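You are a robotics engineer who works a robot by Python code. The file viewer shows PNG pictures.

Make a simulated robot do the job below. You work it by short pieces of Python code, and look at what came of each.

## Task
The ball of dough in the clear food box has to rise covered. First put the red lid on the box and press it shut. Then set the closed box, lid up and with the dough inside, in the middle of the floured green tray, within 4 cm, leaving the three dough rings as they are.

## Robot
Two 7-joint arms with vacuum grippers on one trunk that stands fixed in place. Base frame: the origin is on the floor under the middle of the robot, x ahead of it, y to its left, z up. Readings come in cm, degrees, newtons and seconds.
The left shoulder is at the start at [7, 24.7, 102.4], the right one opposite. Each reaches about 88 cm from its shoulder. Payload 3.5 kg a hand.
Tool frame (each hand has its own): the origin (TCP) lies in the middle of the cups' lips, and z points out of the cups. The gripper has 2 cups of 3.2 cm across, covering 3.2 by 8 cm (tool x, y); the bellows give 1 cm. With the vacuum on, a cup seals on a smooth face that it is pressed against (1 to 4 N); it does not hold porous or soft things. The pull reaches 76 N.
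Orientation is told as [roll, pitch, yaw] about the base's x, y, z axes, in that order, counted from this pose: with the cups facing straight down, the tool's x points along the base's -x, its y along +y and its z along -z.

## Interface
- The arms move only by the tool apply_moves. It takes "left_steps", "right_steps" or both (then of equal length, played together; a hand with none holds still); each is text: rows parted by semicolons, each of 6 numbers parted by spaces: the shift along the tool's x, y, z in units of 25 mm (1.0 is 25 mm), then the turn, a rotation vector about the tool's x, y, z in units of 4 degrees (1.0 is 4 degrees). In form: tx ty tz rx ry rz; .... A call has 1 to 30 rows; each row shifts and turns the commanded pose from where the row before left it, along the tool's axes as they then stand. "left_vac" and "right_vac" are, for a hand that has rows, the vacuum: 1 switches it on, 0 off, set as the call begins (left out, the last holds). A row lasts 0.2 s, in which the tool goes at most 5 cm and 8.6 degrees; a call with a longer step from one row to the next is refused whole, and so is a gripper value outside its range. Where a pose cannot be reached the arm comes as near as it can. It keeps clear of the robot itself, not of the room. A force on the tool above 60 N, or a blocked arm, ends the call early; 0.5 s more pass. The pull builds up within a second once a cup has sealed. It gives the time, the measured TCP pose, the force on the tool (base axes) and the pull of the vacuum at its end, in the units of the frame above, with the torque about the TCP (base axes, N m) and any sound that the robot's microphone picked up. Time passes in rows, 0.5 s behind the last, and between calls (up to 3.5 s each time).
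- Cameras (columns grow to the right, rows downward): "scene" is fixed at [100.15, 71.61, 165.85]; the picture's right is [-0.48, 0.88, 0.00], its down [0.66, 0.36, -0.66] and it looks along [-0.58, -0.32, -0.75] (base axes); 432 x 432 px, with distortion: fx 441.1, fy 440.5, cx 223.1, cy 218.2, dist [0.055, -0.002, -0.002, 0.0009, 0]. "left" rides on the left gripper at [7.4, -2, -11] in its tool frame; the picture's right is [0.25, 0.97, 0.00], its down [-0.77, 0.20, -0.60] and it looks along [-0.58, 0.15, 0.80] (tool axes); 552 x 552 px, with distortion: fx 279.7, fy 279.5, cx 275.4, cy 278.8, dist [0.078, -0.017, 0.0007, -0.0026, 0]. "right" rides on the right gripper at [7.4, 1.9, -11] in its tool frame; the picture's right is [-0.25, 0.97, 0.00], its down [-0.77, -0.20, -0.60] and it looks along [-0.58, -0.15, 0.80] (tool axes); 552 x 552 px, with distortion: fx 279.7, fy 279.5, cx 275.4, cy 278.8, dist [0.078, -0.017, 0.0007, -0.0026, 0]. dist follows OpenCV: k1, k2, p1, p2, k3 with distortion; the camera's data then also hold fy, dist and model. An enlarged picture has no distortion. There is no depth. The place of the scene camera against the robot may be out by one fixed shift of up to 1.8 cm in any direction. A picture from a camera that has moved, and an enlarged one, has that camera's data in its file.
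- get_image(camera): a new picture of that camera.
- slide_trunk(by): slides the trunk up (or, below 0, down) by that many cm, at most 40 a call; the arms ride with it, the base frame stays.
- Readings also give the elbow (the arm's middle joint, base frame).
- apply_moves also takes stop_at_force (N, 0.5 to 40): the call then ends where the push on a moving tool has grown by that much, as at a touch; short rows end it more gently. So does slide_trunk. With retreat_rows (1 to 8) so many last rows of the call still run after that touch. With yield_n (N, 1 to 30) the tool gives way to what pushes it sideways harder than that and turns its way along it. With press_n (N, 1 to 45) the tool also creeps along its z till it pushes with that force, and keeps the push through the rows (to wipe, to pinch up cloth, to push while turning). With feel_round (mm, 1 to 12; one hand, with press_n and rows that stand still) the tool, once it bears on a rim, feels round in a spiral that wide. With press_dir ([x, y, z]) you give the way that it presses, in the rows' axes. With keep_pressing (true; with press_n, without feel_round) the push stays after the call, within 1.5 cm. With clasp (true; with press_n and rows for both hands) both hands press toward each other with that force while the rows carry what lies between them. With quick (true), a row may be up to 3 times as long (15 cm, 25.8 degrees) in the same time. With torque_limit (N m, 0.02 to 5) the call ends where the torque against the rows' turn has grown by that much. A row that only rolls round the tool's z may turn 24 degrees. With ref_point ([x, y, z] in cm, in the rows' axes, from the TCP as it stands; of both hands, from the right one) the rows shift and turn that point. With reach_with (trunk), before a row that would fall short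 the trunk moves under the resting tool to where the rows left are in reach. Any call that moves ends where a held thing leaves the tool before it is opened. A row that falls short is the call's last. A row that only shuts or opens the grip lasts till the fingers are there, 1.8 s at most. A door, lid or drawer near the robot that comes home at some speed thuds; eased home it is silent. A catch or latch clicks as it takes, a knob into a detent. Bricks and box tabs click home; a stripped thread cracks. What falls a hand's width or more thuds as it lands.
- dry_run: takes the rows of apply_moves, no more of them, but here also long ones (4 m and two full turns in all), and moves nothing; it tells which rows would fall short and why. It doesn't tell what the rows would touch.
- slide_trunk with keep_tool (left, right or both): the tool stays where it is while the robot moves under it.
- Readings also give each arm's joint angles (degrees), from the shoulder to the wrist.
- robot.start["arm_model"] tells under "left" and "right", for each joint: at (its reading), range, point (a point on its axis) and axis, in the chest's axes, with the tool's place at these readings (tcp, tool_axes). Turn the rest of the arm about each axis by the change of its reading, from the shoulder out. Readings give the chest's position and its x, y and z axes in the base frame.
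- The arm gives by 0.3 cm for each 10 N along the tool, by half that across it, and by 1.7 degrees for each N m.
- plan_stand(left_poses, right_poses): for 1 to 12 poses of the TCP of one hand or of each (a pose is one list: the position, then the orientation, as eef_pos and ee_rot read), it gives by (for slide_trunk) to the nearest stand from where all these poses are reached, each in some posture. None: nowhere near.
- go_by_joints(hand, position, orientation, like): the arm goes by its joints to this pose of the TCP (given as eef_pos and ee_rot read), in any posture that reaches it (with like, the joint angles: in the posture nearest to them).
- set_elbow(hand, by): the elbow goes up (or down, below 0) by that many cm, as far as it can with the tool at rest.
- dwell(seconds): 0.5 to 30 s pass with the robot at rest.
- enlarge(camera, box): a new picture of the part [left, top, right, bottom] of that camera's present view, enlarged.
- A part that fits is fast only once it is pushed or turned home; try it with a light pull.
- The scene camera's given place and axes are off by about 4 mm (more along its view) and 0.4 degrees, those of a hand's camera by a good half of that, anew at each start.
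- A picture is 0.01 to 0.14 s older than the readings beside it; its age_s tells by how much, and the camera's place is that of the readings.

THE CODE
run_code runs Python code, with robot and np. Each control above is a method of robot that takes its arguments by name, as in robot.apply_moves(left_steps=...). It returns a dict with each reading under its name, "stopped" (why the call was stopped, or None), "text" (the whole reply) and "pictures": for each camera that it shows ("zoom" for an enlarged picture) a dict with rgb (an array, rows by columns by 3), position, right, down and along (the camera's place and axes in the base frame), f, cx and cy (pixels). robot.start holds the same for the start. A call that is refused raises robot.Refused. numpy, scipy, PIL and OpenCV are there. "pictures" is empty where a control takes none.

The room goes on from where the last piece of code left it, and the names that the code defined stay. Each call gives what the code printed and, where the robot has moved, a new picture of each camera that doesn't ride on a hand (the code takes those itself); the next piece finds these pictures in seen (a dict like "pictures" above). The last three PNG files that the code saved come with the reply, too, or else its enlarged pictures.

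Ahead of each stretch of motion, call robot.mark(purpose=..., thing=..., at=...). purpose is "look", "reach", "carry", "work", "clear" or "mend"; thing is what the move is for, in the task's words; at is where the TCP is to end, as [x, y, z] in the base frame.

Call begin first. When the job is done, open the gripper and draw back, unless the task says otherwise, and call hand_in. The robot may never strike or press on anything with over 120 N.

Request:
begin()

```text
The code runs in /workdir/runs/start0.
t: 0.0
left_eef_pos: [35.94, 52.42, 104.92]
left_ee_rot: [0.0, -0.1, 0.0]
left_force: [0.2, -0.1, -0.1]
left_moment: [-0.02, -0.03, 0.01]
left_pull: 0.0
left_joint angles: [159.0, -1.9, -64.6, 106.7, -40.8, -58.9, -26.3]
left_elbow: [21.18, 26.36, 135.44]
right_eef_pos: [45.73, 3.34, 112.58]
right_ee_rot: [0.0, 0.1, 0.0]
right_force: [0.2, -0.1, -0.1]
right_moment: [0.0, 0.0, 0.04]
right_pull: 0.1
right_joint angles: [156.6, -10.1, 52.7, 74.5, 62.2, -75.8, -9.2]
right_elbow: [22.52, -15.9, 133.48]
trunk travel left (down, up): [-51.9, 32.1]
chest position: [-0.03, 0.08, 102.35]
chest axes: [[1.0, 0.0004, -0.0001], [-0.0004, 1.0, -0.0002], [0.0001, 0.0002, 1.0]]
at 0 s; pictures: scene
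```

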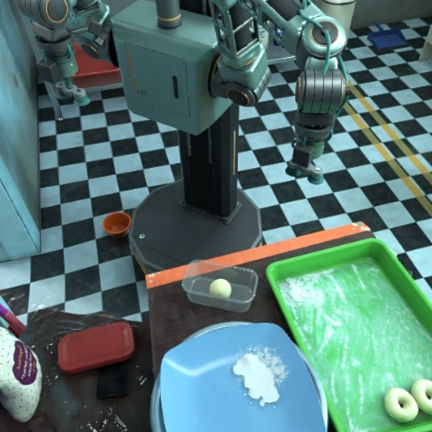

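```python
from PIL import Image
import cv2
print(robot.start.keys())
print(robot.start['arm_model'])
def save(p,name,s=1):
    im=Image.fromarray(p['rgb'])
    if s!=1: im=im.resize((int(im.width*s),int(im.height*s)),Image.LANCZOS)
    im.save(name)
P0={}
for c in ['scene','left','right']:
    r=robot.get_image(camera=c)
    p=r['pictures'][c]; P0[c]=p
    print(c,{k:v for k,v in p.items() if k!='rgb'})
    save(p,c+'0.png',2)
```

```text
dict_keys(['stopped', 'text', 't', 'left_eef_pos', 'left_ee_rot', 'left_force', 'left_moment', 'left_pull', 'left_joint angles', 'left_elbow', 'right_eef_pos', 'right_ee_rot', 'right_force', 'right_moment', 'right_pull', 'right_joint angles', 'right_elbow', 'trunk travel left (down, up)', 'chest position', 'chest axes', 'pictures', 'arm_model'])
{'left': {'at': [158.96, -1.86, -64.57, 106.75, -40.84, -58.95, -26.34], 'range': [[-66.0, 170.0], [-23.0, 147.0], [-147.0, 147.0], [2.0, 144.0], [-84.0, 84.0], [-115.0, 115.0], [-172.0, 172.0]], 'point': [[6.99, 17.4, 0.01], [6.99, 24.65, 0.01], [10.83, 24.3, 10.01], [21.08, 26.29, 32.95], [29.96, 49.37, 25.62], [35.92, 52.33, 21.62], [35.92, 52.33, 16.12]], 'axis': [[0.0, -1.0, -0.0002], [-0.9334, -0.0001, 0.3589], [-0.3587, 0.0327, -0.9329], [-0.8379, 0.4292, 0.3372], [0.462, 0.2288, 0.8568], [0.4439, -0.8961, -0.0001], [-0.0002, -0.0002, 1.0]], 'slides': [False, False, False, False, False, False, False], 'tcp': [35.93, 52.33, 2.62], 'tool_axes': [[-1.0, -0.0002, -0.0002], [-0.0002, 1.0, 0.0002], [0.0002, 0.0002, -1.0]]}, 'right': {'at': [156.63, -10.13, 52.66, 74.52, 62.2, -75.79, -9.19], 'range': [[-66.0, 170.0], [-23.0, 147.0], [-147.0, 147.0], [2.0, 144.0], [-84.0, 84.0], [-115.0, 115.0], [-172.0, 172.0]], 'point': [[6.99, -17.44, 0.01], [6.99, -24.69, 0.0], [11.17, -22.81, 9.69], [22.49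, -15.98, 31.14], [38.29, 4.41, 31.23], [45.72, 3.22, 29.32], [45.72, 3.22, 23.82]], 'axis': [[0.0, -1.0, -0.0002], [0.918, 0.0001, -0.3966], [0.3905, 0.1757, 0.9037], [-0.7722, 0.597, 0.2176], [-0.2425, 0.0395, -0.9693], [-0.1593, -0.9872, -0.0004], [-0.0001, 0.0004, -1.0]], 'slides': [False, False, False, False, False, False, False], 'tcp': [45.72, 3.22, 10.32], 'tool_axes': [[-1.0, -0.0003, 0.0001], [-0.0003, 1.0, 0.0004], [-0.0001, 0.0004, -1.0]]}}
scene {'position': array([100.15,  71.61, 165.85]), 'right': array([-0.4795,  0.8775,  0.    ]), 'down': array([ 0.656 ,  0.3584, -0.6642]), 'along': array([-0.5829, -0.3185, -0.7475]), 'f': 441.1, 'cx': 223.1, 'cy': 218.2, 'fy': 440.5, 'dist': array([ 0.055 , -0.002 , -0.002 ,  0.0009,  0.    ]), 'model': 'radial', 'age_s': 0.051}
left {'position': array([ 28.43,  50.35, 115.88]), 'right': array([-2.533e-01,  9.674e-01, -8.000e-04]), 'down': array([0.771 , 0.2023, 0.6038]), 'along': array([ 0.5843,  0.1523, -0.7971]), 'f': 279.7, 'cx': 275.4, 'cy': 278.8, 'fy': 279.5, 'dist': array([ 0.078 , -0.017 ,  0.0007, -0.0026,  0.    ]), 'model': 'radial', 'age_s': 0.046}
right {'position': array([ 38.32,   5.21, 123.65]), 'right': array([2.531e-01, 9.675e-01, 9.000e-04]), 'down': array([ 0.7708, -0.2022,  0.6042]), 'along': array([ 0.5847, -0.1522, -0.7969]), 'f': 279.7, 'cx': 275.4, 'cy': 278.8, 'fy': 279.5, 'dist': array([ 0.078 , -0.017 ,  0.0007, -0.0026,  0.    ]), 'model': 'radial', 'age_s': 0.035}
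at 0 s; pictures: scene0.png, left0.png, right0.png
```

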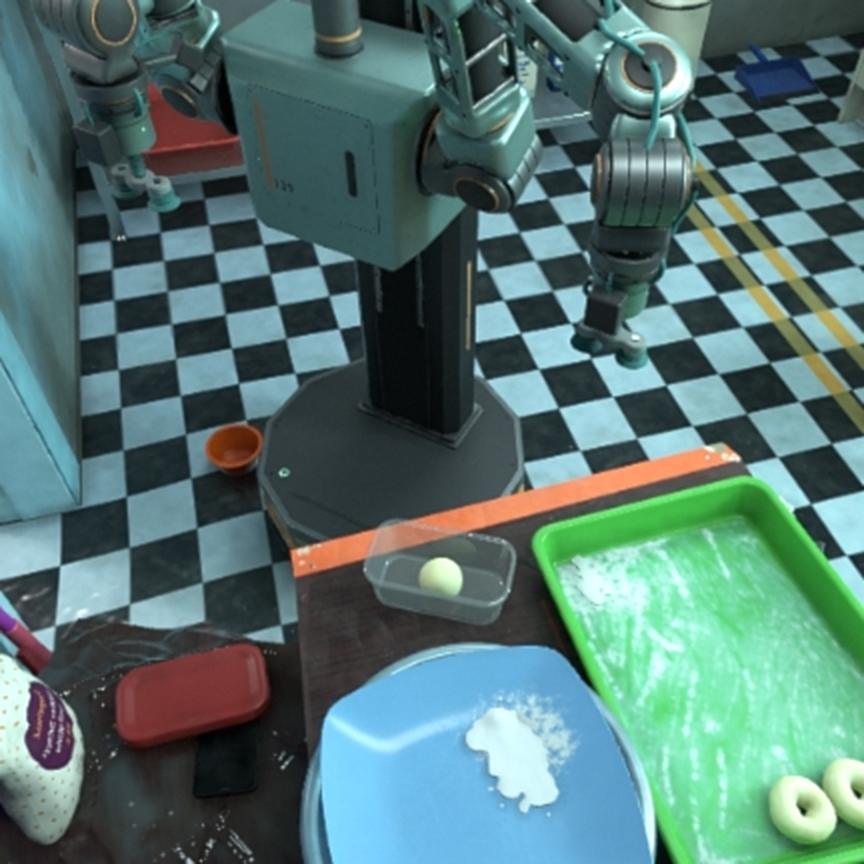

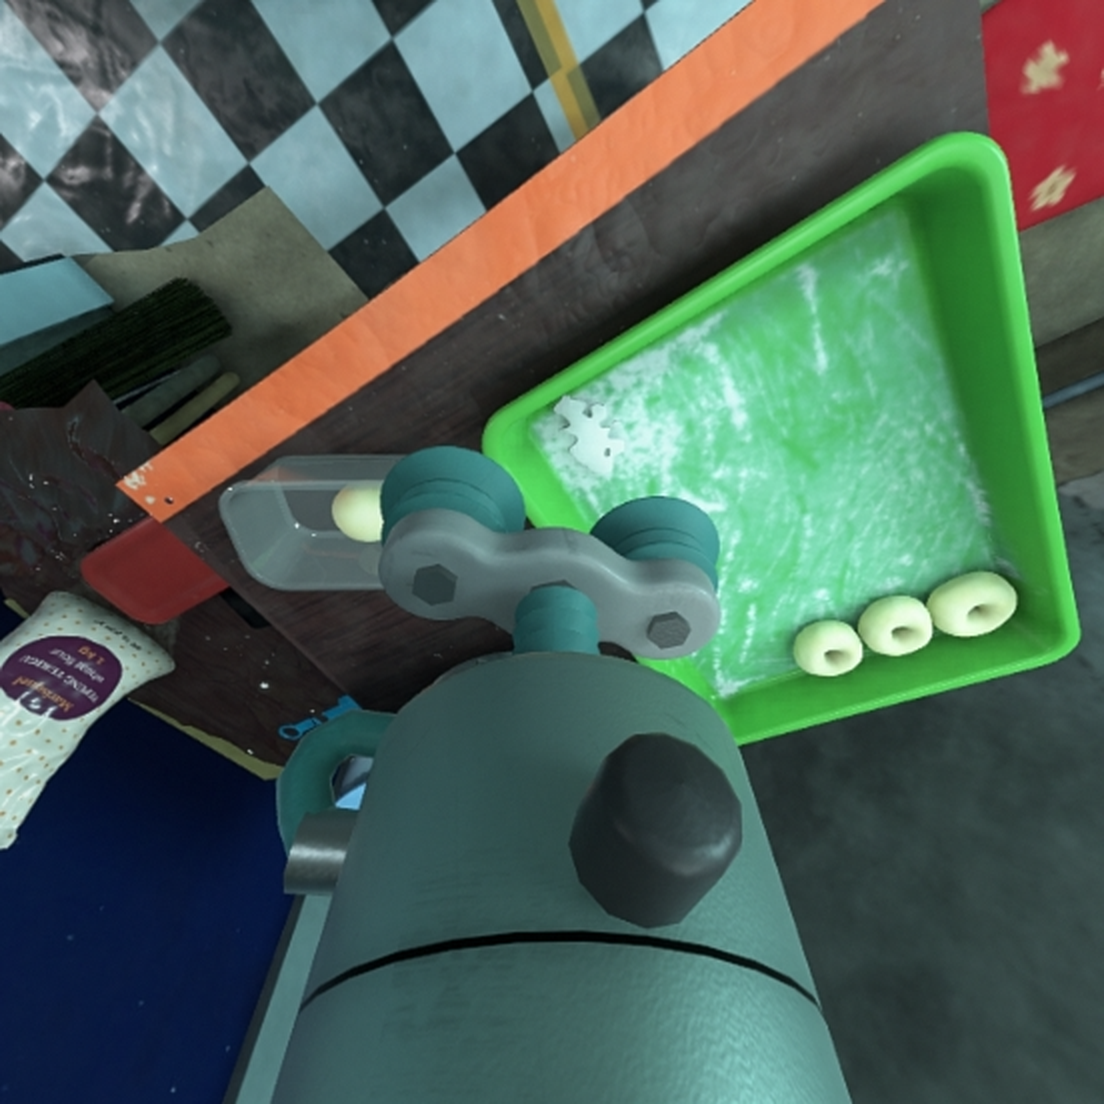

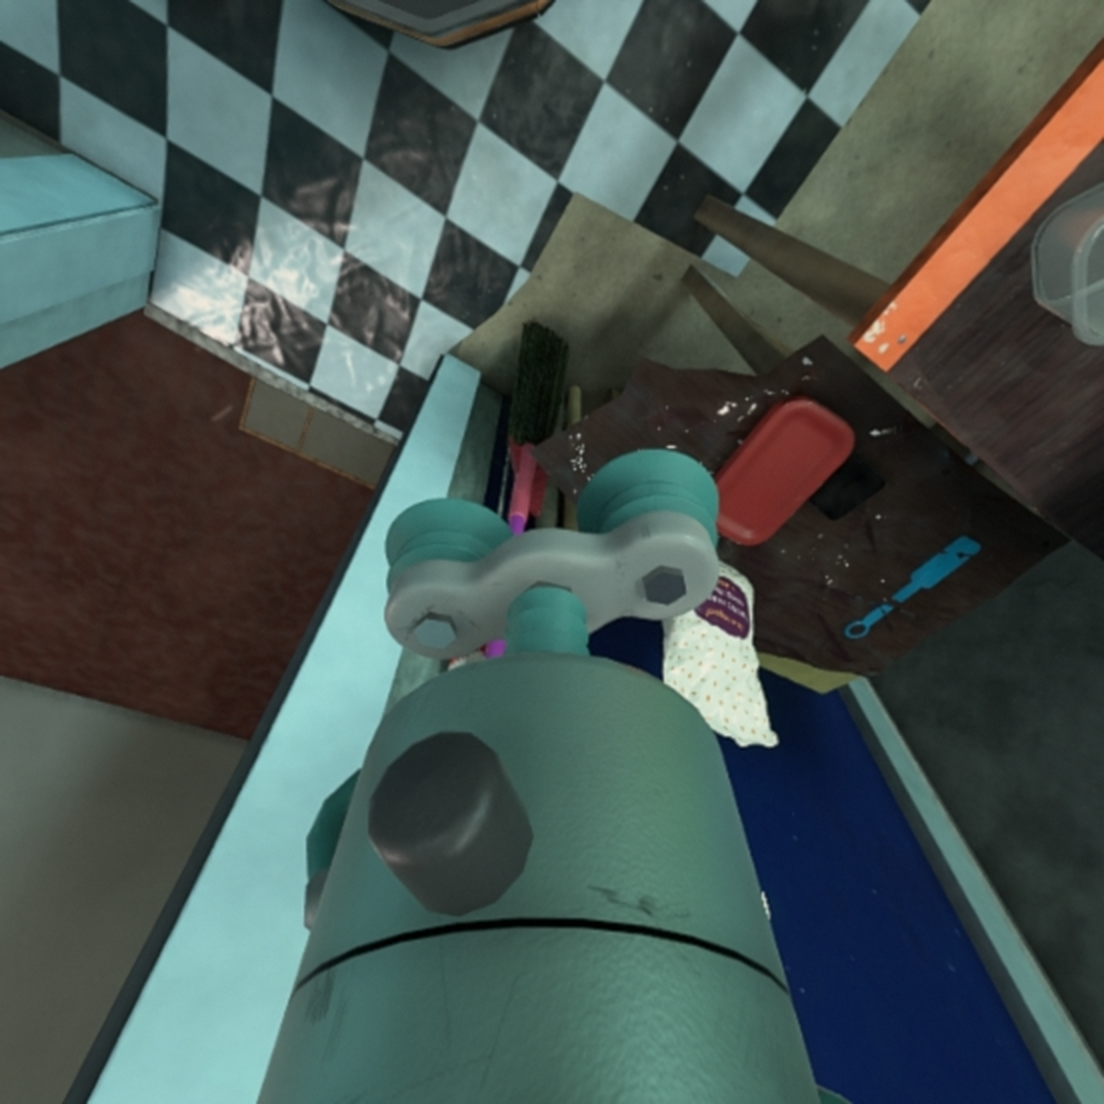

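```python
Z={}
def zoom(cam,box,name):
    r=robot.enlarge(camera=cam,box=box)
    p=r['pictures']['zoom']; Z[name]=p
    print(name,p['rgb'].shape,{k:v for k,v in p.items() if k!='rgb'})
    save(p,name+'.png',2 if p['rgb'].shape[0]<600 else 1)
    return p
zoom('scene',[170,235,270,335],'s_box')
zoom('scene',[45,300,155,410],'s_lid')
zoom('right',[340,180,450,290],'r_lid')
```

```text
s_box (432, 432, 3) {'position': array([100.15,  71.61, 165.85]), 'right': array([-0.4795,  0.8775,  0.    ]), 'down': array([ 0.656 ,  0.3584, -0.6642]), 'along': array([-0.5829, -0.3185, -0.7475]), 'f': 1906.4, 'cx': 229.2, 'cy': -72.5, 'age_s': 0.051}
s_lid (432, 432, 3) {'position': array([100.15,  71.61, 165.85]), 'right': array([-0.4795,  0.8775,  0.    ]), 'down': array([ 0.656 ,  0.3584, -0.6642]), 'along': array([-0.5829, -0.3185, -0.7475]), 'f': 1747.5, 'cx': 699.5, 'cy': -322.5, 'age_s': 0.051}
r_lid (552, 552, 3) {'position': array([ 38.32,   5.21, 123.65]), 'right': array([2.531e-01, 9.675e-01, 9.000e-04]), 'down': array([ 0.7708, -0.2022,  0.6042]), 'along': array([ 0.5847, -0.1522, -0.7969]), 'f': 1416.9, 'cx': -318.9, 'cy': 495.2, 'age_s': 0.035}
at 0 s; pictures: s_box.png, s_lid.png, r_lid.png
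```

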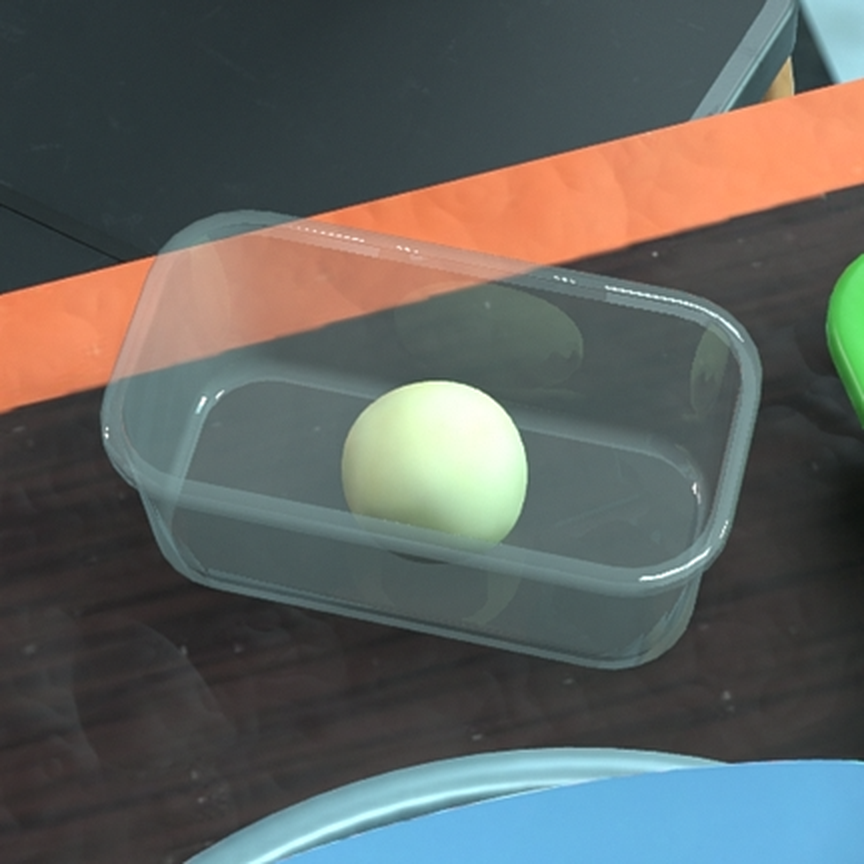

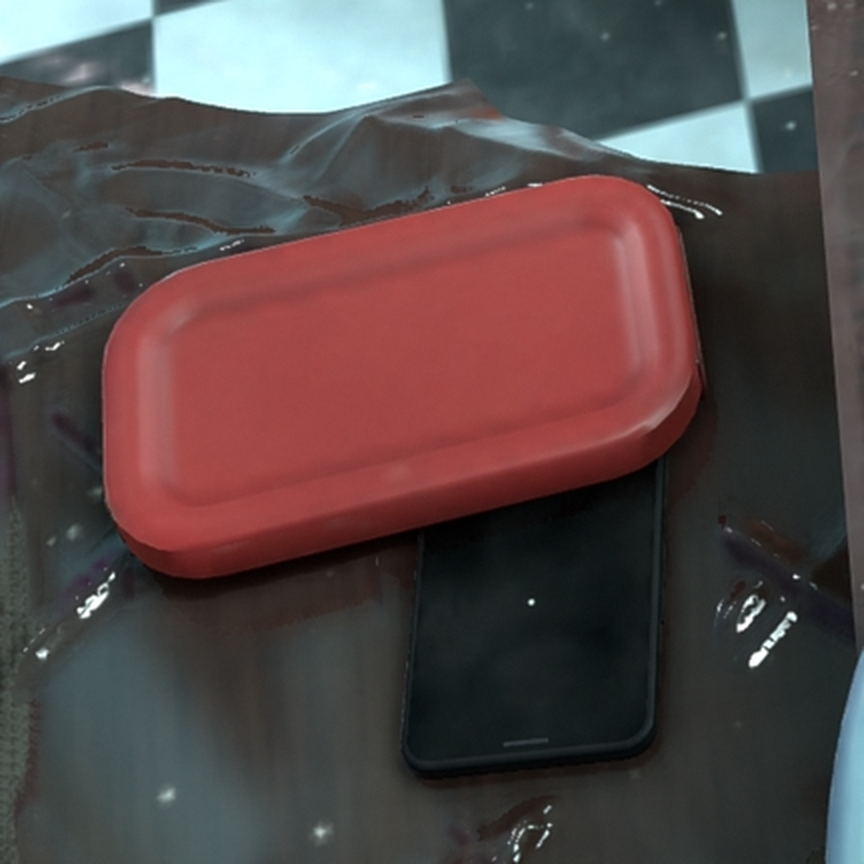

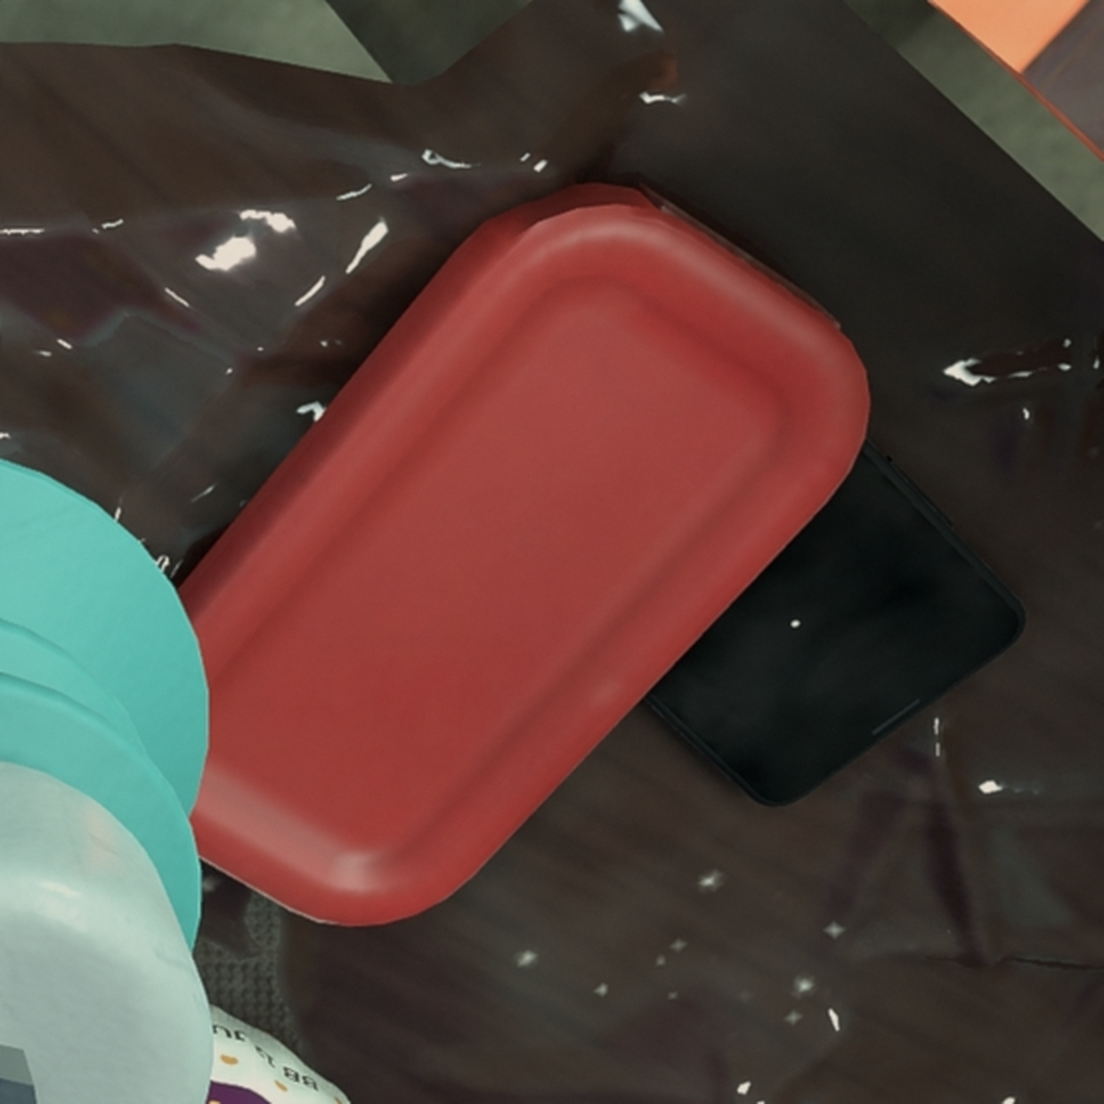

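```python
zoom('left',[100,205,210,315],'l_box')
zoom('left',[30,230,140,340],'l_lid')
zoom('right',[442,80,552,190],'r_box')
```

```text
l_box (552, 552, 3) {'position': array([ 28.43,  50.35, 115.88]), 'right': array([-2.533e-01,  9.674e-01, -8.000e-04]), 'down': array([0.771 , 0.2023, 0.6038]), 'along': array([ 0.5843,  0.1523, -0.7971]), 'f': 1414.9, 'cx': 869.5, 'cy': 369.9, 'age_s': 0.046}
l_lid (552, 552, 3) {'position': array([ 28.43,  50.35, 115.88]), 'right': array([-2.533e-01,  9.674e-01, -8.000e-04]), 'down': array([0.771 , 0.2023, 0.6038]), 'along': array([ 0.5843,  0.1523, -0.7971]), 'f': 1433.2, 'cx': 1211.9, 'cy': 245.3, 'age_s': 0.046}
r_box (552, 552, 3) {'position': array([ 38.32,   5.21, 123.65]), 'right': array([2.531e-01, 9.675e-01, 9.000e-04]), 'down': array([ 0.7708, -0.2022,  0.6042]), 'along': array([ 0.5847, -0.1522, -0.7969]), 'f': 1461.4, 'cx': -828.3, 'cy': 993.3, 'age_s': 0.035}
at 0 s; pictures: l_box.png, l_lid.png, r_box.png
```

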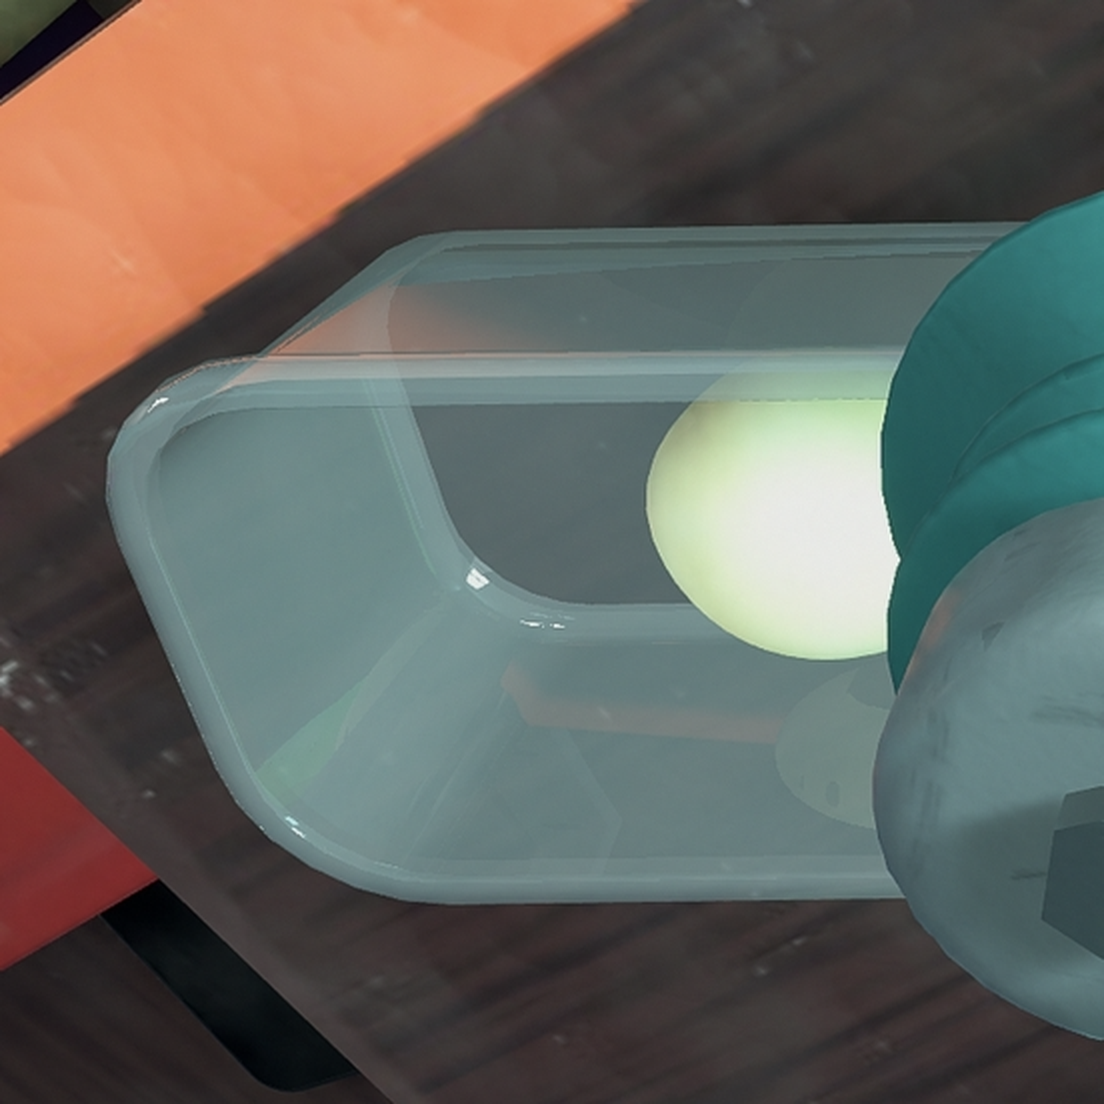

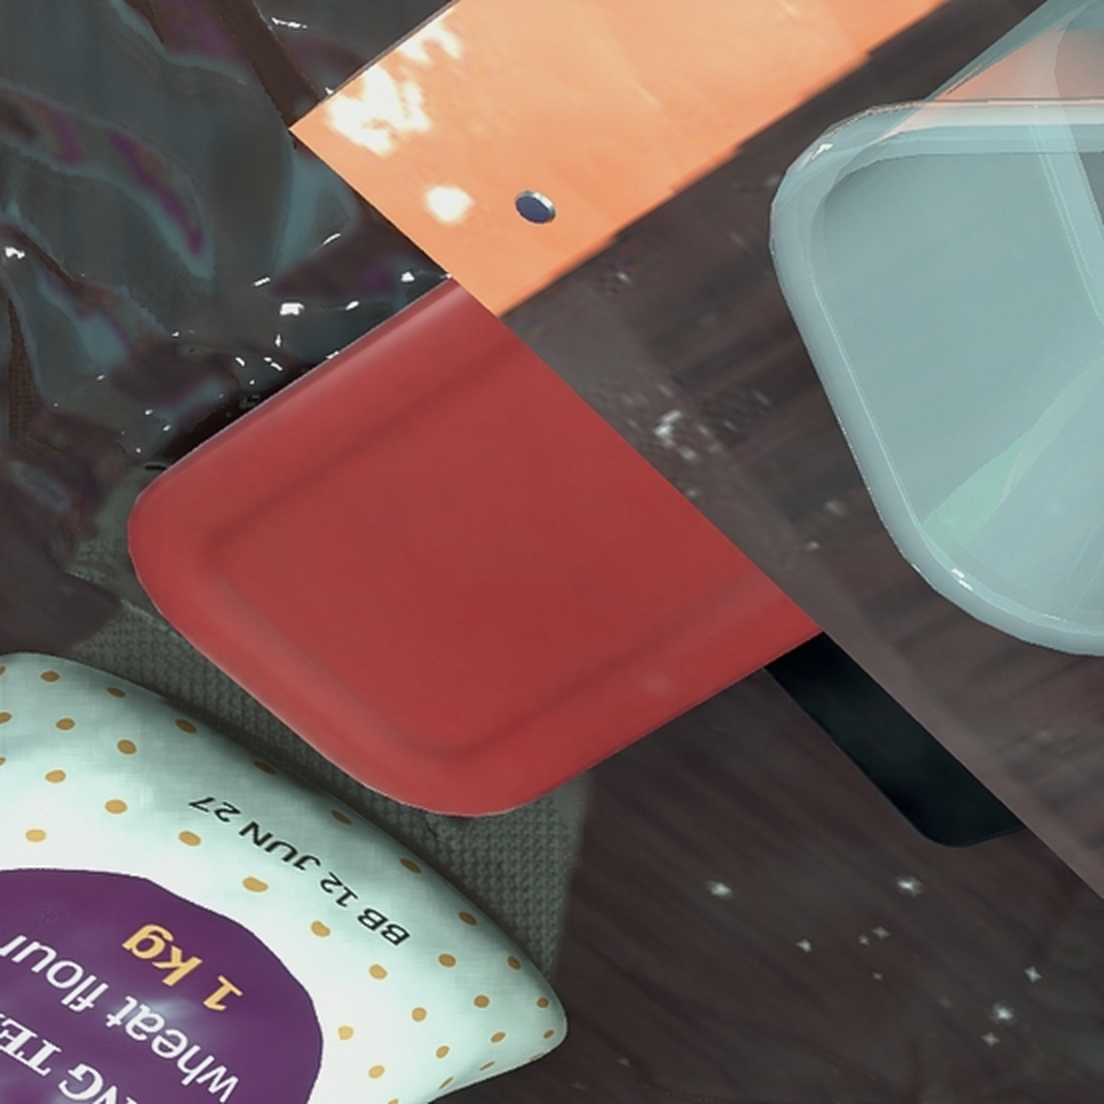

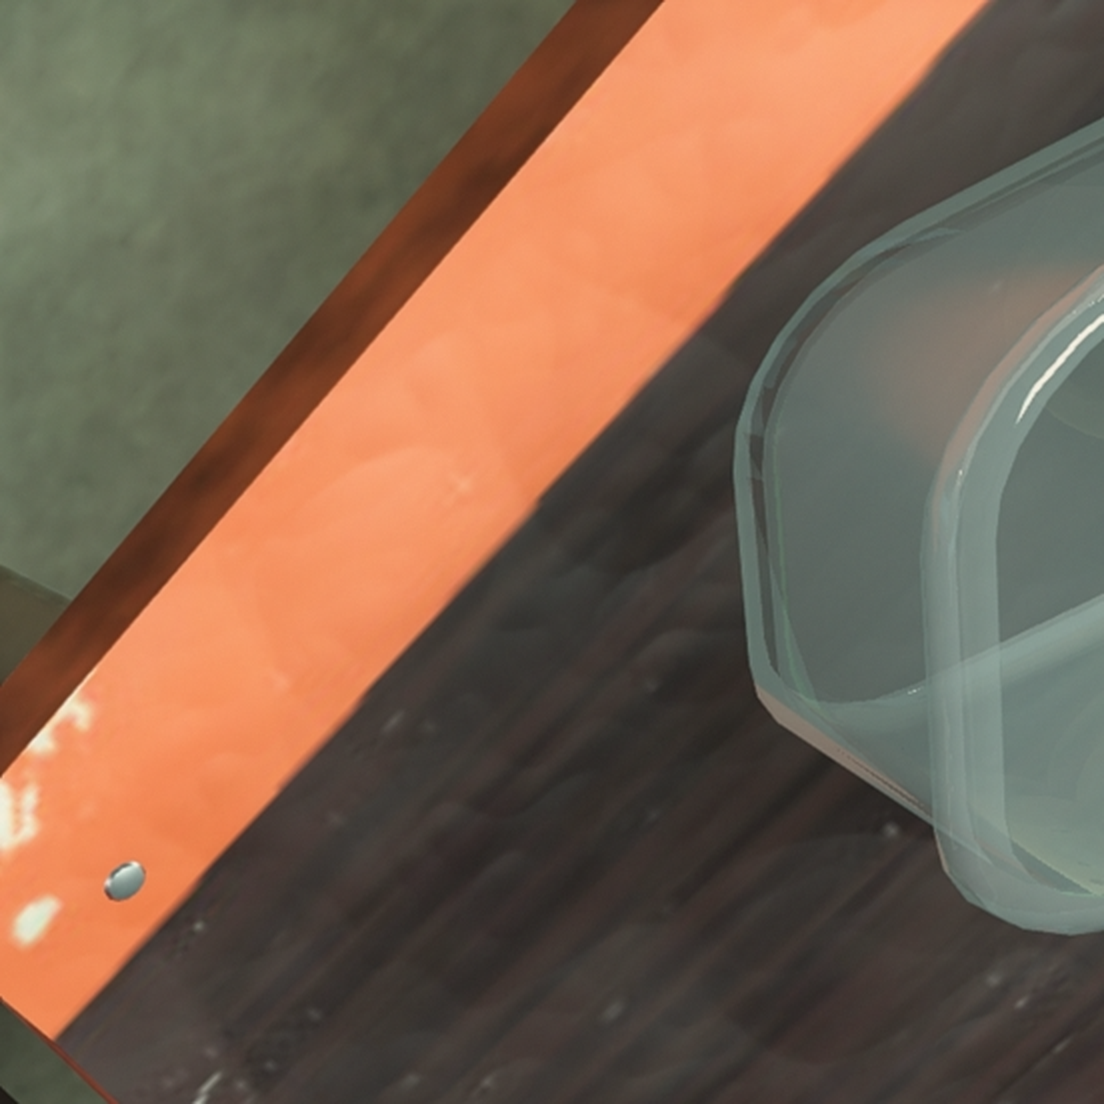

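```python
from scipy.optimize import least_squares
from scipy.spatial.transform import Rotation as Rot
def ray(p,u,v):
    f=p['f']; fy=p.get('fy',f)
    if 'dist' in p and p['dist'] is not None:
        K=np.array([[f,0,p['cx']],[0,fy,p['cy']],[0,0,1.]])
        x,y=cv2.undistortPoints(np.array([[[u,v]]],float),K,np.array(p['dist']))[0,0]
    else: x=(u-p['cx'])/f; y=(v-p['cy'])/fy
    d=np.array(p['along'])+x*np.array(p['right'])+y*np.array(p['down'])
    return np.array(p['position'],float),d/np.linalg.norm(d)
def proj(p,X):
    X=np.atleast_2d(X)-p['position']
    x=X@p['right']/(X@p['along']); y=X@p['down']/(X@p['along'])
    if 'dist' in p and p['dist'] is not None:
        k1,k2,p1,p2,k3=p['dist']; r2=x*x+y*y; s=1+k1*r2+k2*r2**2+k3*r2**3
        x,y=x*s+2*p1*x*y+p2*(r2+2*x*x), y*s+p1*(r2+2*y*y)+2*p2*x*y
    return np.c_[p['cx']+p['f']*x,p['cy']+p.get('fy',p['f'])*y]
def tri(rs):
    A=np.zeros((3,3));b=np.zeros(3)
    for o,d in rs:
        M=np.eye(3)-np.outer(d,d);A+=M;b+=M@o
    X=np.linalg.solve(A,b)
    return X,[float(np.linalg.norm((np.eye(3)-np.outer(d,d))@(X-o))) for o,d in rs]
def onz(p,u,v,z):
    o,d=ray(p,u,v); return o+d*(z-o[2])/d[2]
def R2(n,u,v): return ray(Z[n],(u+.5)/2-.5,(v+.5)/2-.5)
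np.set_printoptions(precision=2,suppress=True)
print('nail',tri([R2('l_lid',535,207),R2('r_box',125,881)]))
print('blob',tri([R2('l_lid',448,203),R2('r_box',35,920)]))
for a,b,c in [((908,885),(710,880),(322,832)),((719,889),(526,958),(167,795)),((1003,1012),(805,985),None),((1032,973),(835,930),None),((657,683),(607,689),(398,471))]:
    print(tri([R2('l_lid',*a),R2('r_lid',*b)]), tri([R2('l_lid',*a),R2('r_lid',*b),R2('s_lid',*c)]) if c else '')
zoom('scene',[130,255,202,327],'s_corner')
zoom('scene',[255,215,432,392],'s_tray')
zoom('left',[230,50,550,370],'l_tray')
```

```text
nail (array([58.2 , 28.05, 78.09]), [0.0033078864883329625, 0.00330788648833256])
blob (array([58.46, 26.77, 78.1 ]), [0.0004035607285378606, 0.0004035607285508046])
(array([85.59, 27.32, 66.31]), [0.06409802170658178, 0.06409802170659769]) (array([85.23, 27.93, 66.21]), [0.6219459706002276, 0.6995065128583792, 1.2562336964949676])
(array([86.88, 22.88, 66.32]), [0.05942950314841217, 0.05942950314842272]) (array([86.5 , 23.48, 66.25]), [0.5860307036450841, 0.7041246334101927, 1.228440024545834])
(array([89.2 , 29.55, 66.71]), [0.04682690422128284, 0.046826904221306996]) 
(array([87.69, 30.25, 66.6 ]), [0.04618463353418363, 0.04618463353418672]) 
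(array([77.15, 23.82, 69.28]), [0.06328052589753454, 0.0632805258975429]) (array([76.75, 24.45, 69.24]), [0.598654243003589, 0.7425656478102796, 1.261906278437489])
s_corner (432, 432, 3) {'position': array([100.15,  71.61, 165.85]), 'right': array([-0.48,  0.88,  0.  ]), 'down': array([ 0.66,  0.36, -0.66]), 'along': array([-0.58, -0.32, -0.75]), 'f': 2650.9, 'cx': 558.4, 'cy': -221.5, 'age_s': 0.051}
s_tray (432, 432, 3) {'position': array([100.15,  71.61, 165.85]), 'right': array([-0.48,  0.88,  0.  ]), 'down': array([ 0.66,  0.36, -0.66]), 'along': array([-0.58, -0.32, -0.75]), 'f': 1082.4, 'cx': -75.9, 'cy': 7.7, 'age_s': 0.051}
l_tray (552, 552, 3) {'position': array([ 28.43,  50.35, 115.88]), 'right': array([-0.25,  0.97, -0.  ]), 'down': array([0.77, 0.2 , 0.6 ]), 'along': array([ 0.58,  0.15, -0.8 ]), 'f': 498.1, 'cx': 83.1, 'cy': 391.1, 'age_s': 0.046}
at 0 s; pictures: s_corner.png, s_tray.png, l_tray.png
```

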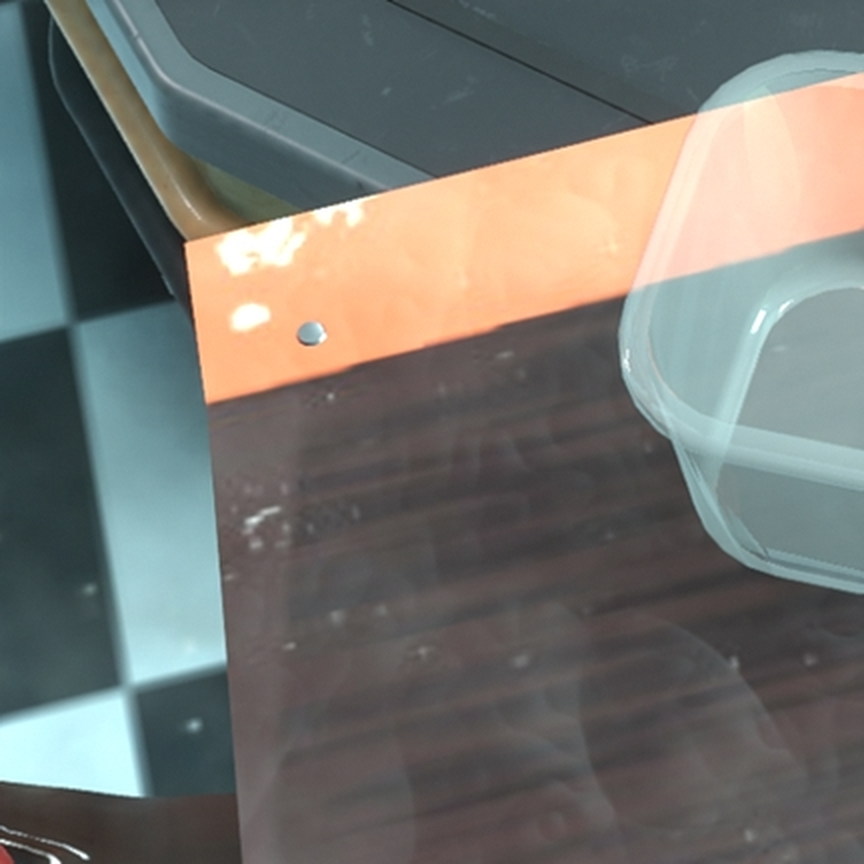

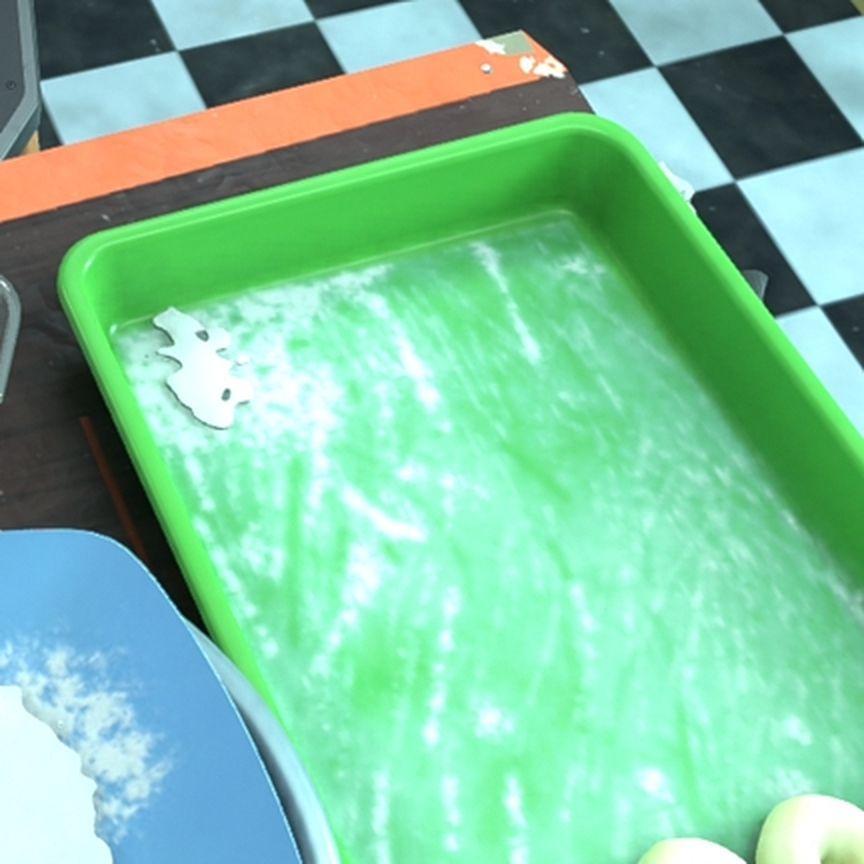

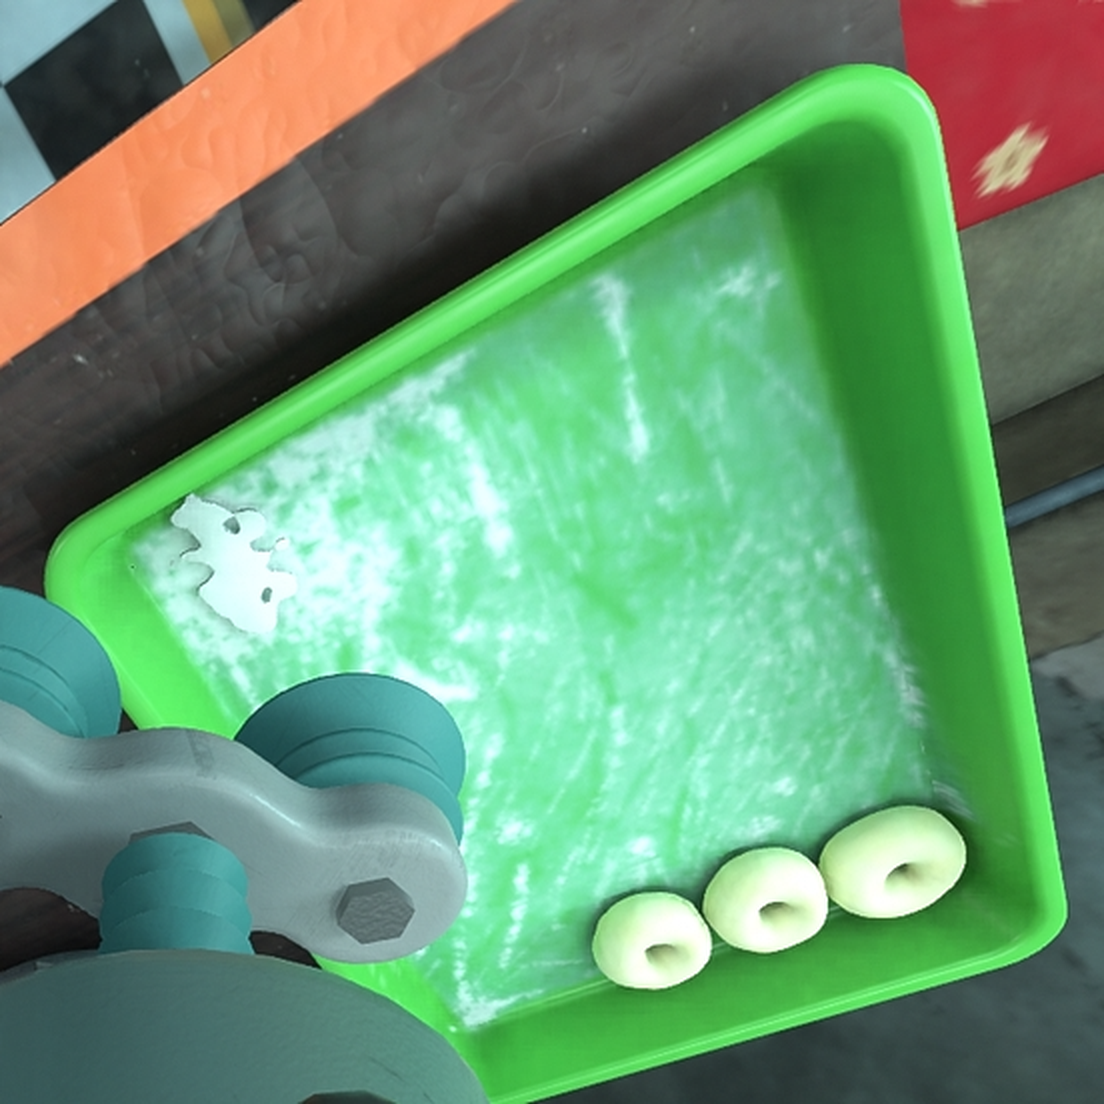

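```python
np.set_printoptions(precision=3,suppress=True)
zoom('scene',[270,125,342,197],'s_lcup')
zoom('scene',[30,50,102,122],'s_rcup')
zoom('scene',[340,340,432,432],'s_rings')
for n,h in (('s_lcup','left'),('s_rcup','right')):
    c=np.array(robot.start[h+'_eef_pos'])
    print(n,proj(Z[n],[c+[0,-2.4,0],c+[0,2.4,0]])*2+.5)
```

```text
s_lcup (432, 432, 3) {'position': array([100.15,  71.61, 165.85]), 'right': array([-0.479,  0.877,  0.   ]), 'down': array([ 0.656,  0.358, -0.664]), 'along': array([-0.583, -0.319, -0.748]), 'f': 2653.9, 'cx': -280.3, 'cy': 558.8, 'age_s': 0.051}
s_rcup (432, 432, 3) {'position': array([100.15,  71.61, 165.85]), 'right': array([-0.479,  0.877,  0.   ]), 'down': array([ 0.656,  0.358, -0.664]), 'along': array([-0.583, -0.319, -0.748]), 'f': 2675.1, 'cx': 1157.2, 'cy': 1007.6, 'age_s': 0.051}
s_rings (432, 432, 3) {'position': array([100.15,  71.61, 165.85]), 'right': array([-0.479,  0.877,  0.   ]), 'down': array([ 0.656,  0.358, -0.664]), 'along': array([-0.583, -0.319, -0.748]), 'f': 2095.2, 'cx': -545.8, 'cy': -571.6, 'age_s': 0.051}
s_lcup [[139.544 563.398]
 [404.783 657.182]]
s_rcup [[271.592 556.785]
 [481.397 632.159]]
at 0 s; pictures: s_lcup.png, s_rcup.png, s_rings.png
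```

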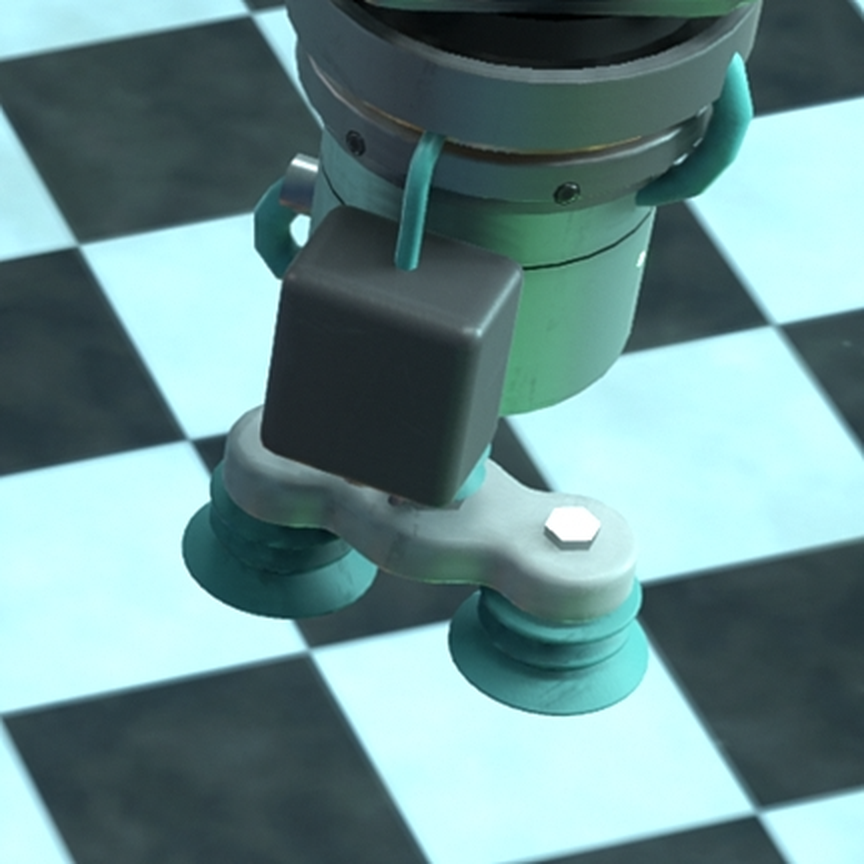

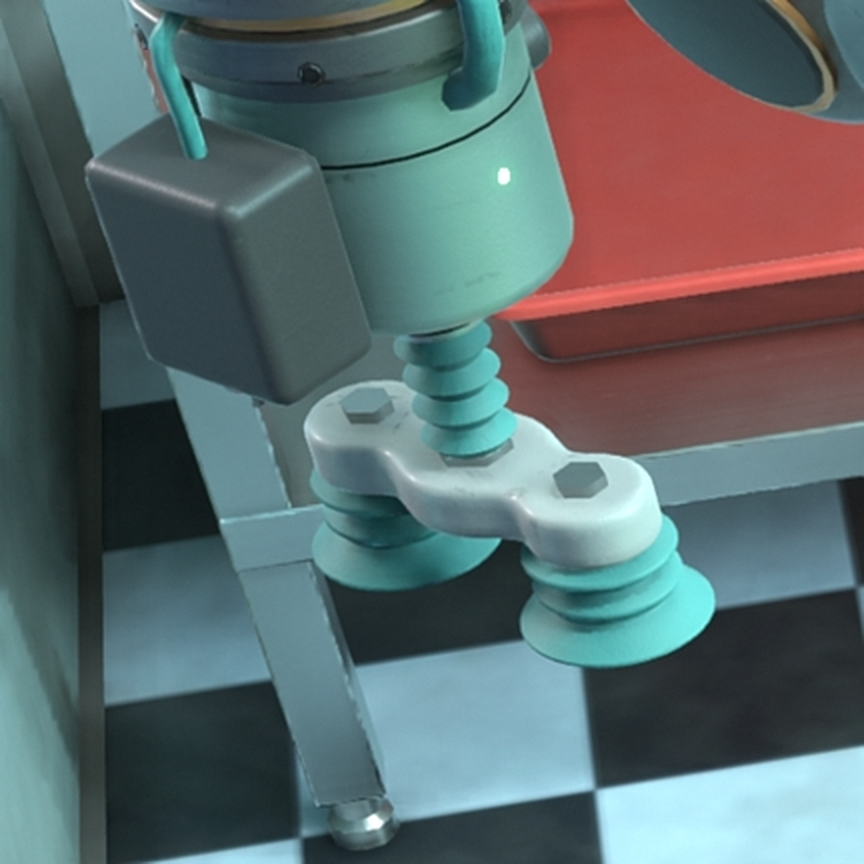

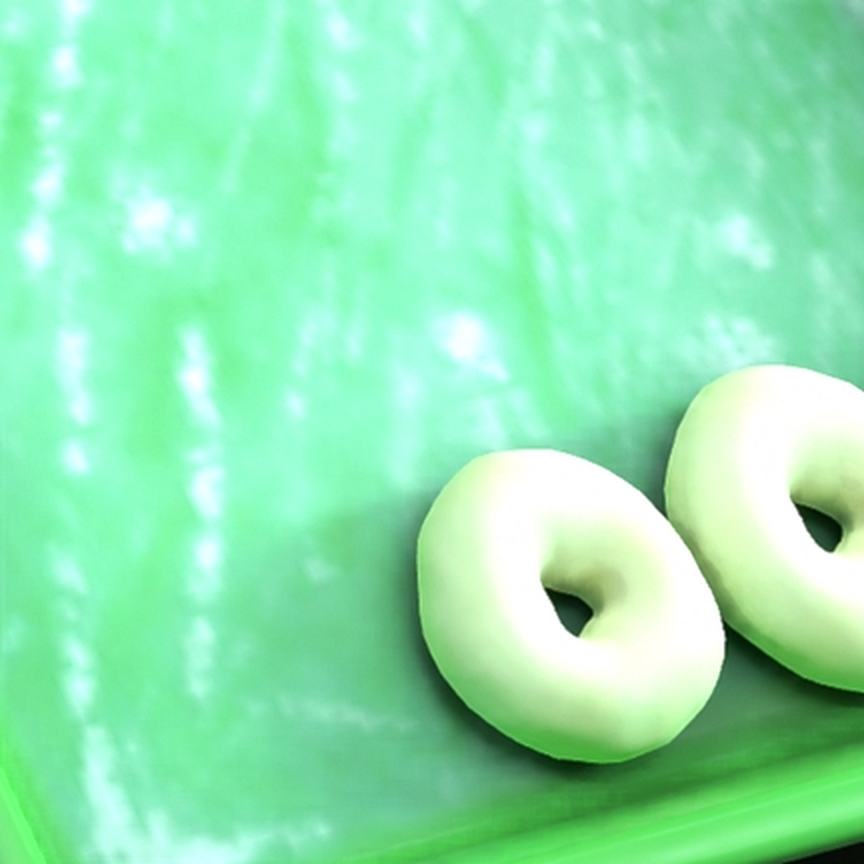

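```python
def camof(n): return {'s':'scene','l':'left','r':'right'}[n[0]]
CORR={c:np.zeros(6) for c in ['scene','left','right']}
def corr(p,c):
    # c: shift in camera axes (cm), rot in camera axes (deg)
    q=dict(p); A=np.c_[p['right'],p['down'],p['along']]
    U,_,Vt=np.linalg.svd(A); A=U@Vt
    q['position']=np.array(p['position'])+A@c[:3]
    B=A@Rot.from_rotvec(np.radians(c[3:])).as_matrix()
    q['right'],q['down'],q['along']=B.T
    return q
def C(n,CC=None): return corr(Z[n],(CC or CORR)[camof(n)])
def P2(n,X,CC=None): return proj(C(n,CC),X)*2+.5
def RR(n,u,v): return ray(C(n),(u-.5)/2,(v-.5)/2)
def ONZ(n,u,v,z):
    o,d=RR(n,u,v); return o+d*(z-o[2])/d[2]
ties=[{'l_lid':(535,207),'r_box':(125,881),'s_corner':(311,333)},
{'l_lid':(448,203),'r_box':(35,920),'s_corner':(250,317)},
{'l_lid':(908,885),'r_lid':(710,880),'s_lid':(322,832)},
{'l_lid':(719,889),'r_lid':(526,958),'s_lid':(167,795)},
{'l_lid':(1003,1012),'r_lid':(805,985)},
{'l_lid':(1032,973),'r_lid':(835,930)},
{'l_lid':(657,683),'r_lid':(607,689),'s_lid':(398,471)},
{'s_tray':(226,394),'l_tray':(267,596)},
{'s_tray':(242,360),'l_tray':(281,544)},
{'s_tray':(202,336),'l_tray':(232,525)},
{'s_rings':(152,218),'l_tray':(511,829)},
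{'s_rings':(465,338),'l_tray':(638,849)},
{'s_corner':(611,245),'r_box':(461,486),'l_box':(123,265)},
]
L0=np.array(robot.start['left_eef_pos']);R0=np.array(robot.start['right_eef_pos'])
known=[('s_lcup',L0+[0,-2.4,0],(280,552)),('s_lcup',L0+[0,2.4,0],(548.5,647.5)),('s_rcup',R0+[0,-2.4,0],(407,535)),('s_rcup',R0+[0,2.4,0],(618,610))]
def BA(ties,known):
    X0=[tri([RR(n,*uv) for n,uv in t.items()])[0] for t in ties]
    def res(x):
        CC={'scene':x[:6],'left':x[6:12],'right':x[12:18]}
        r=[x[:3]/1.1,x[3:6]/.3,x[6:9]/.17,x[9:12]/.17,x[12:15]/.17,x[15:18]/.17]
        for t,X in zip(ties,x[18:].reshape(-1,3)):
            for n,uv in t.items(): r.append((P2(n,X,CC)[0]-uv)/2)
        for n,X,uv in known: r.append((P2(n,X,CC)[0]-uv)/4)
        return np.concatenate(r)
    s=least_squares(res,np.r_[CORR['scene'],CORR['left'],CORR['right'],np.ravel(X0)])
    cov=np.linalg.inv(s.jac.T@s.jac)
    return s,np.sqrt(np.diag(cov))
s,sd=BA(ties,known)
print(s.x[:18].reshape(3,6));print(sd[:18].reshape(3,6));print(np.c_[s.x[18:].reshape(-1,3),sd[18:].reshape(-1,3)]);print(s.fun[18:])
CORR={'scene':s.x[:6],'left':s.x[6:12],'right':s.x[12:18]}
```

```text
[[-1.901  0.398  0.313  0.117 -0.247 -0.253]
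 [ 0.066  0.016  0.085  0.018  0.123  0.024]
 [-0.025 -0.011 -0.106 -0.084 -0.017  0.013]]
[[0.391 0.356 0.17  0.225 0.231 0.069]
 [0.108 0.132 0.075 0.13  0.098 0.14 ]
 [0.141 0.133 0.103 0.12  0.127 0.138]]
[[58.322 28.173 77.874  0.106  0.091  0.169]
 [58.59  26.891 77.869  0.106  0.093  0.169]
 [85.953 27.431 65.934  0.154  0.121  0.243]
 [87.273 22.971 65.929  0.158  0.131  0.245]
 [89.589 29.685 66.339  0.19   0.122  0.261]
 [88.072 30.384 66.227  0.185  0.119  0.259]
 [77.485 23.906 68.907  0.135  0.118  0.22 ]
 [45.449 59.187 78.456  0.134  0.103  0.202]
 [43.222 59.084 78.241  0.134  0.105  0.206]
 [42.933 56.931 78.307  0.133  0.102  0.206]
 [54.543 74.866 78.11   0.138  0.111  0.205]
 [53.994 81.471 78.295  0.145  0.129  0.213]
 [53.738 32.208 77.896  0.107  0.085  0.169]]
[-0.009  0.16   0.014 -0.265 -0.204  0.074  0.263  0.25  -0.001 -0.408
 -0.586 -0.195 -0.148 -0.22   0.066  0.252  0.197  0.103 -0.101 -0.12
  0.106  0.049  0.002  0.072  0.021  0.228 -0.099 -0.206  0.017  0.196
 -0.085 -0.176  0.112 -0.416 -0.139  0.83   0.557 -0.155  0.295  0.026
 -0.266 -0.     0.02   0.001 -0.017 -0.     0.163  0.02  -0.138  0.
 -0.045  0.007  0.102  0.002 -0.108  0.029  0.246  0.006  0.104  0.059
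  0.058  0.131 -0.075 -0.14   0.108  0.06   0.027 -0.118 -0.039 -0.051
 -0.017  0.118]
at 0 s; pictures: none, as the robot has not moved
```

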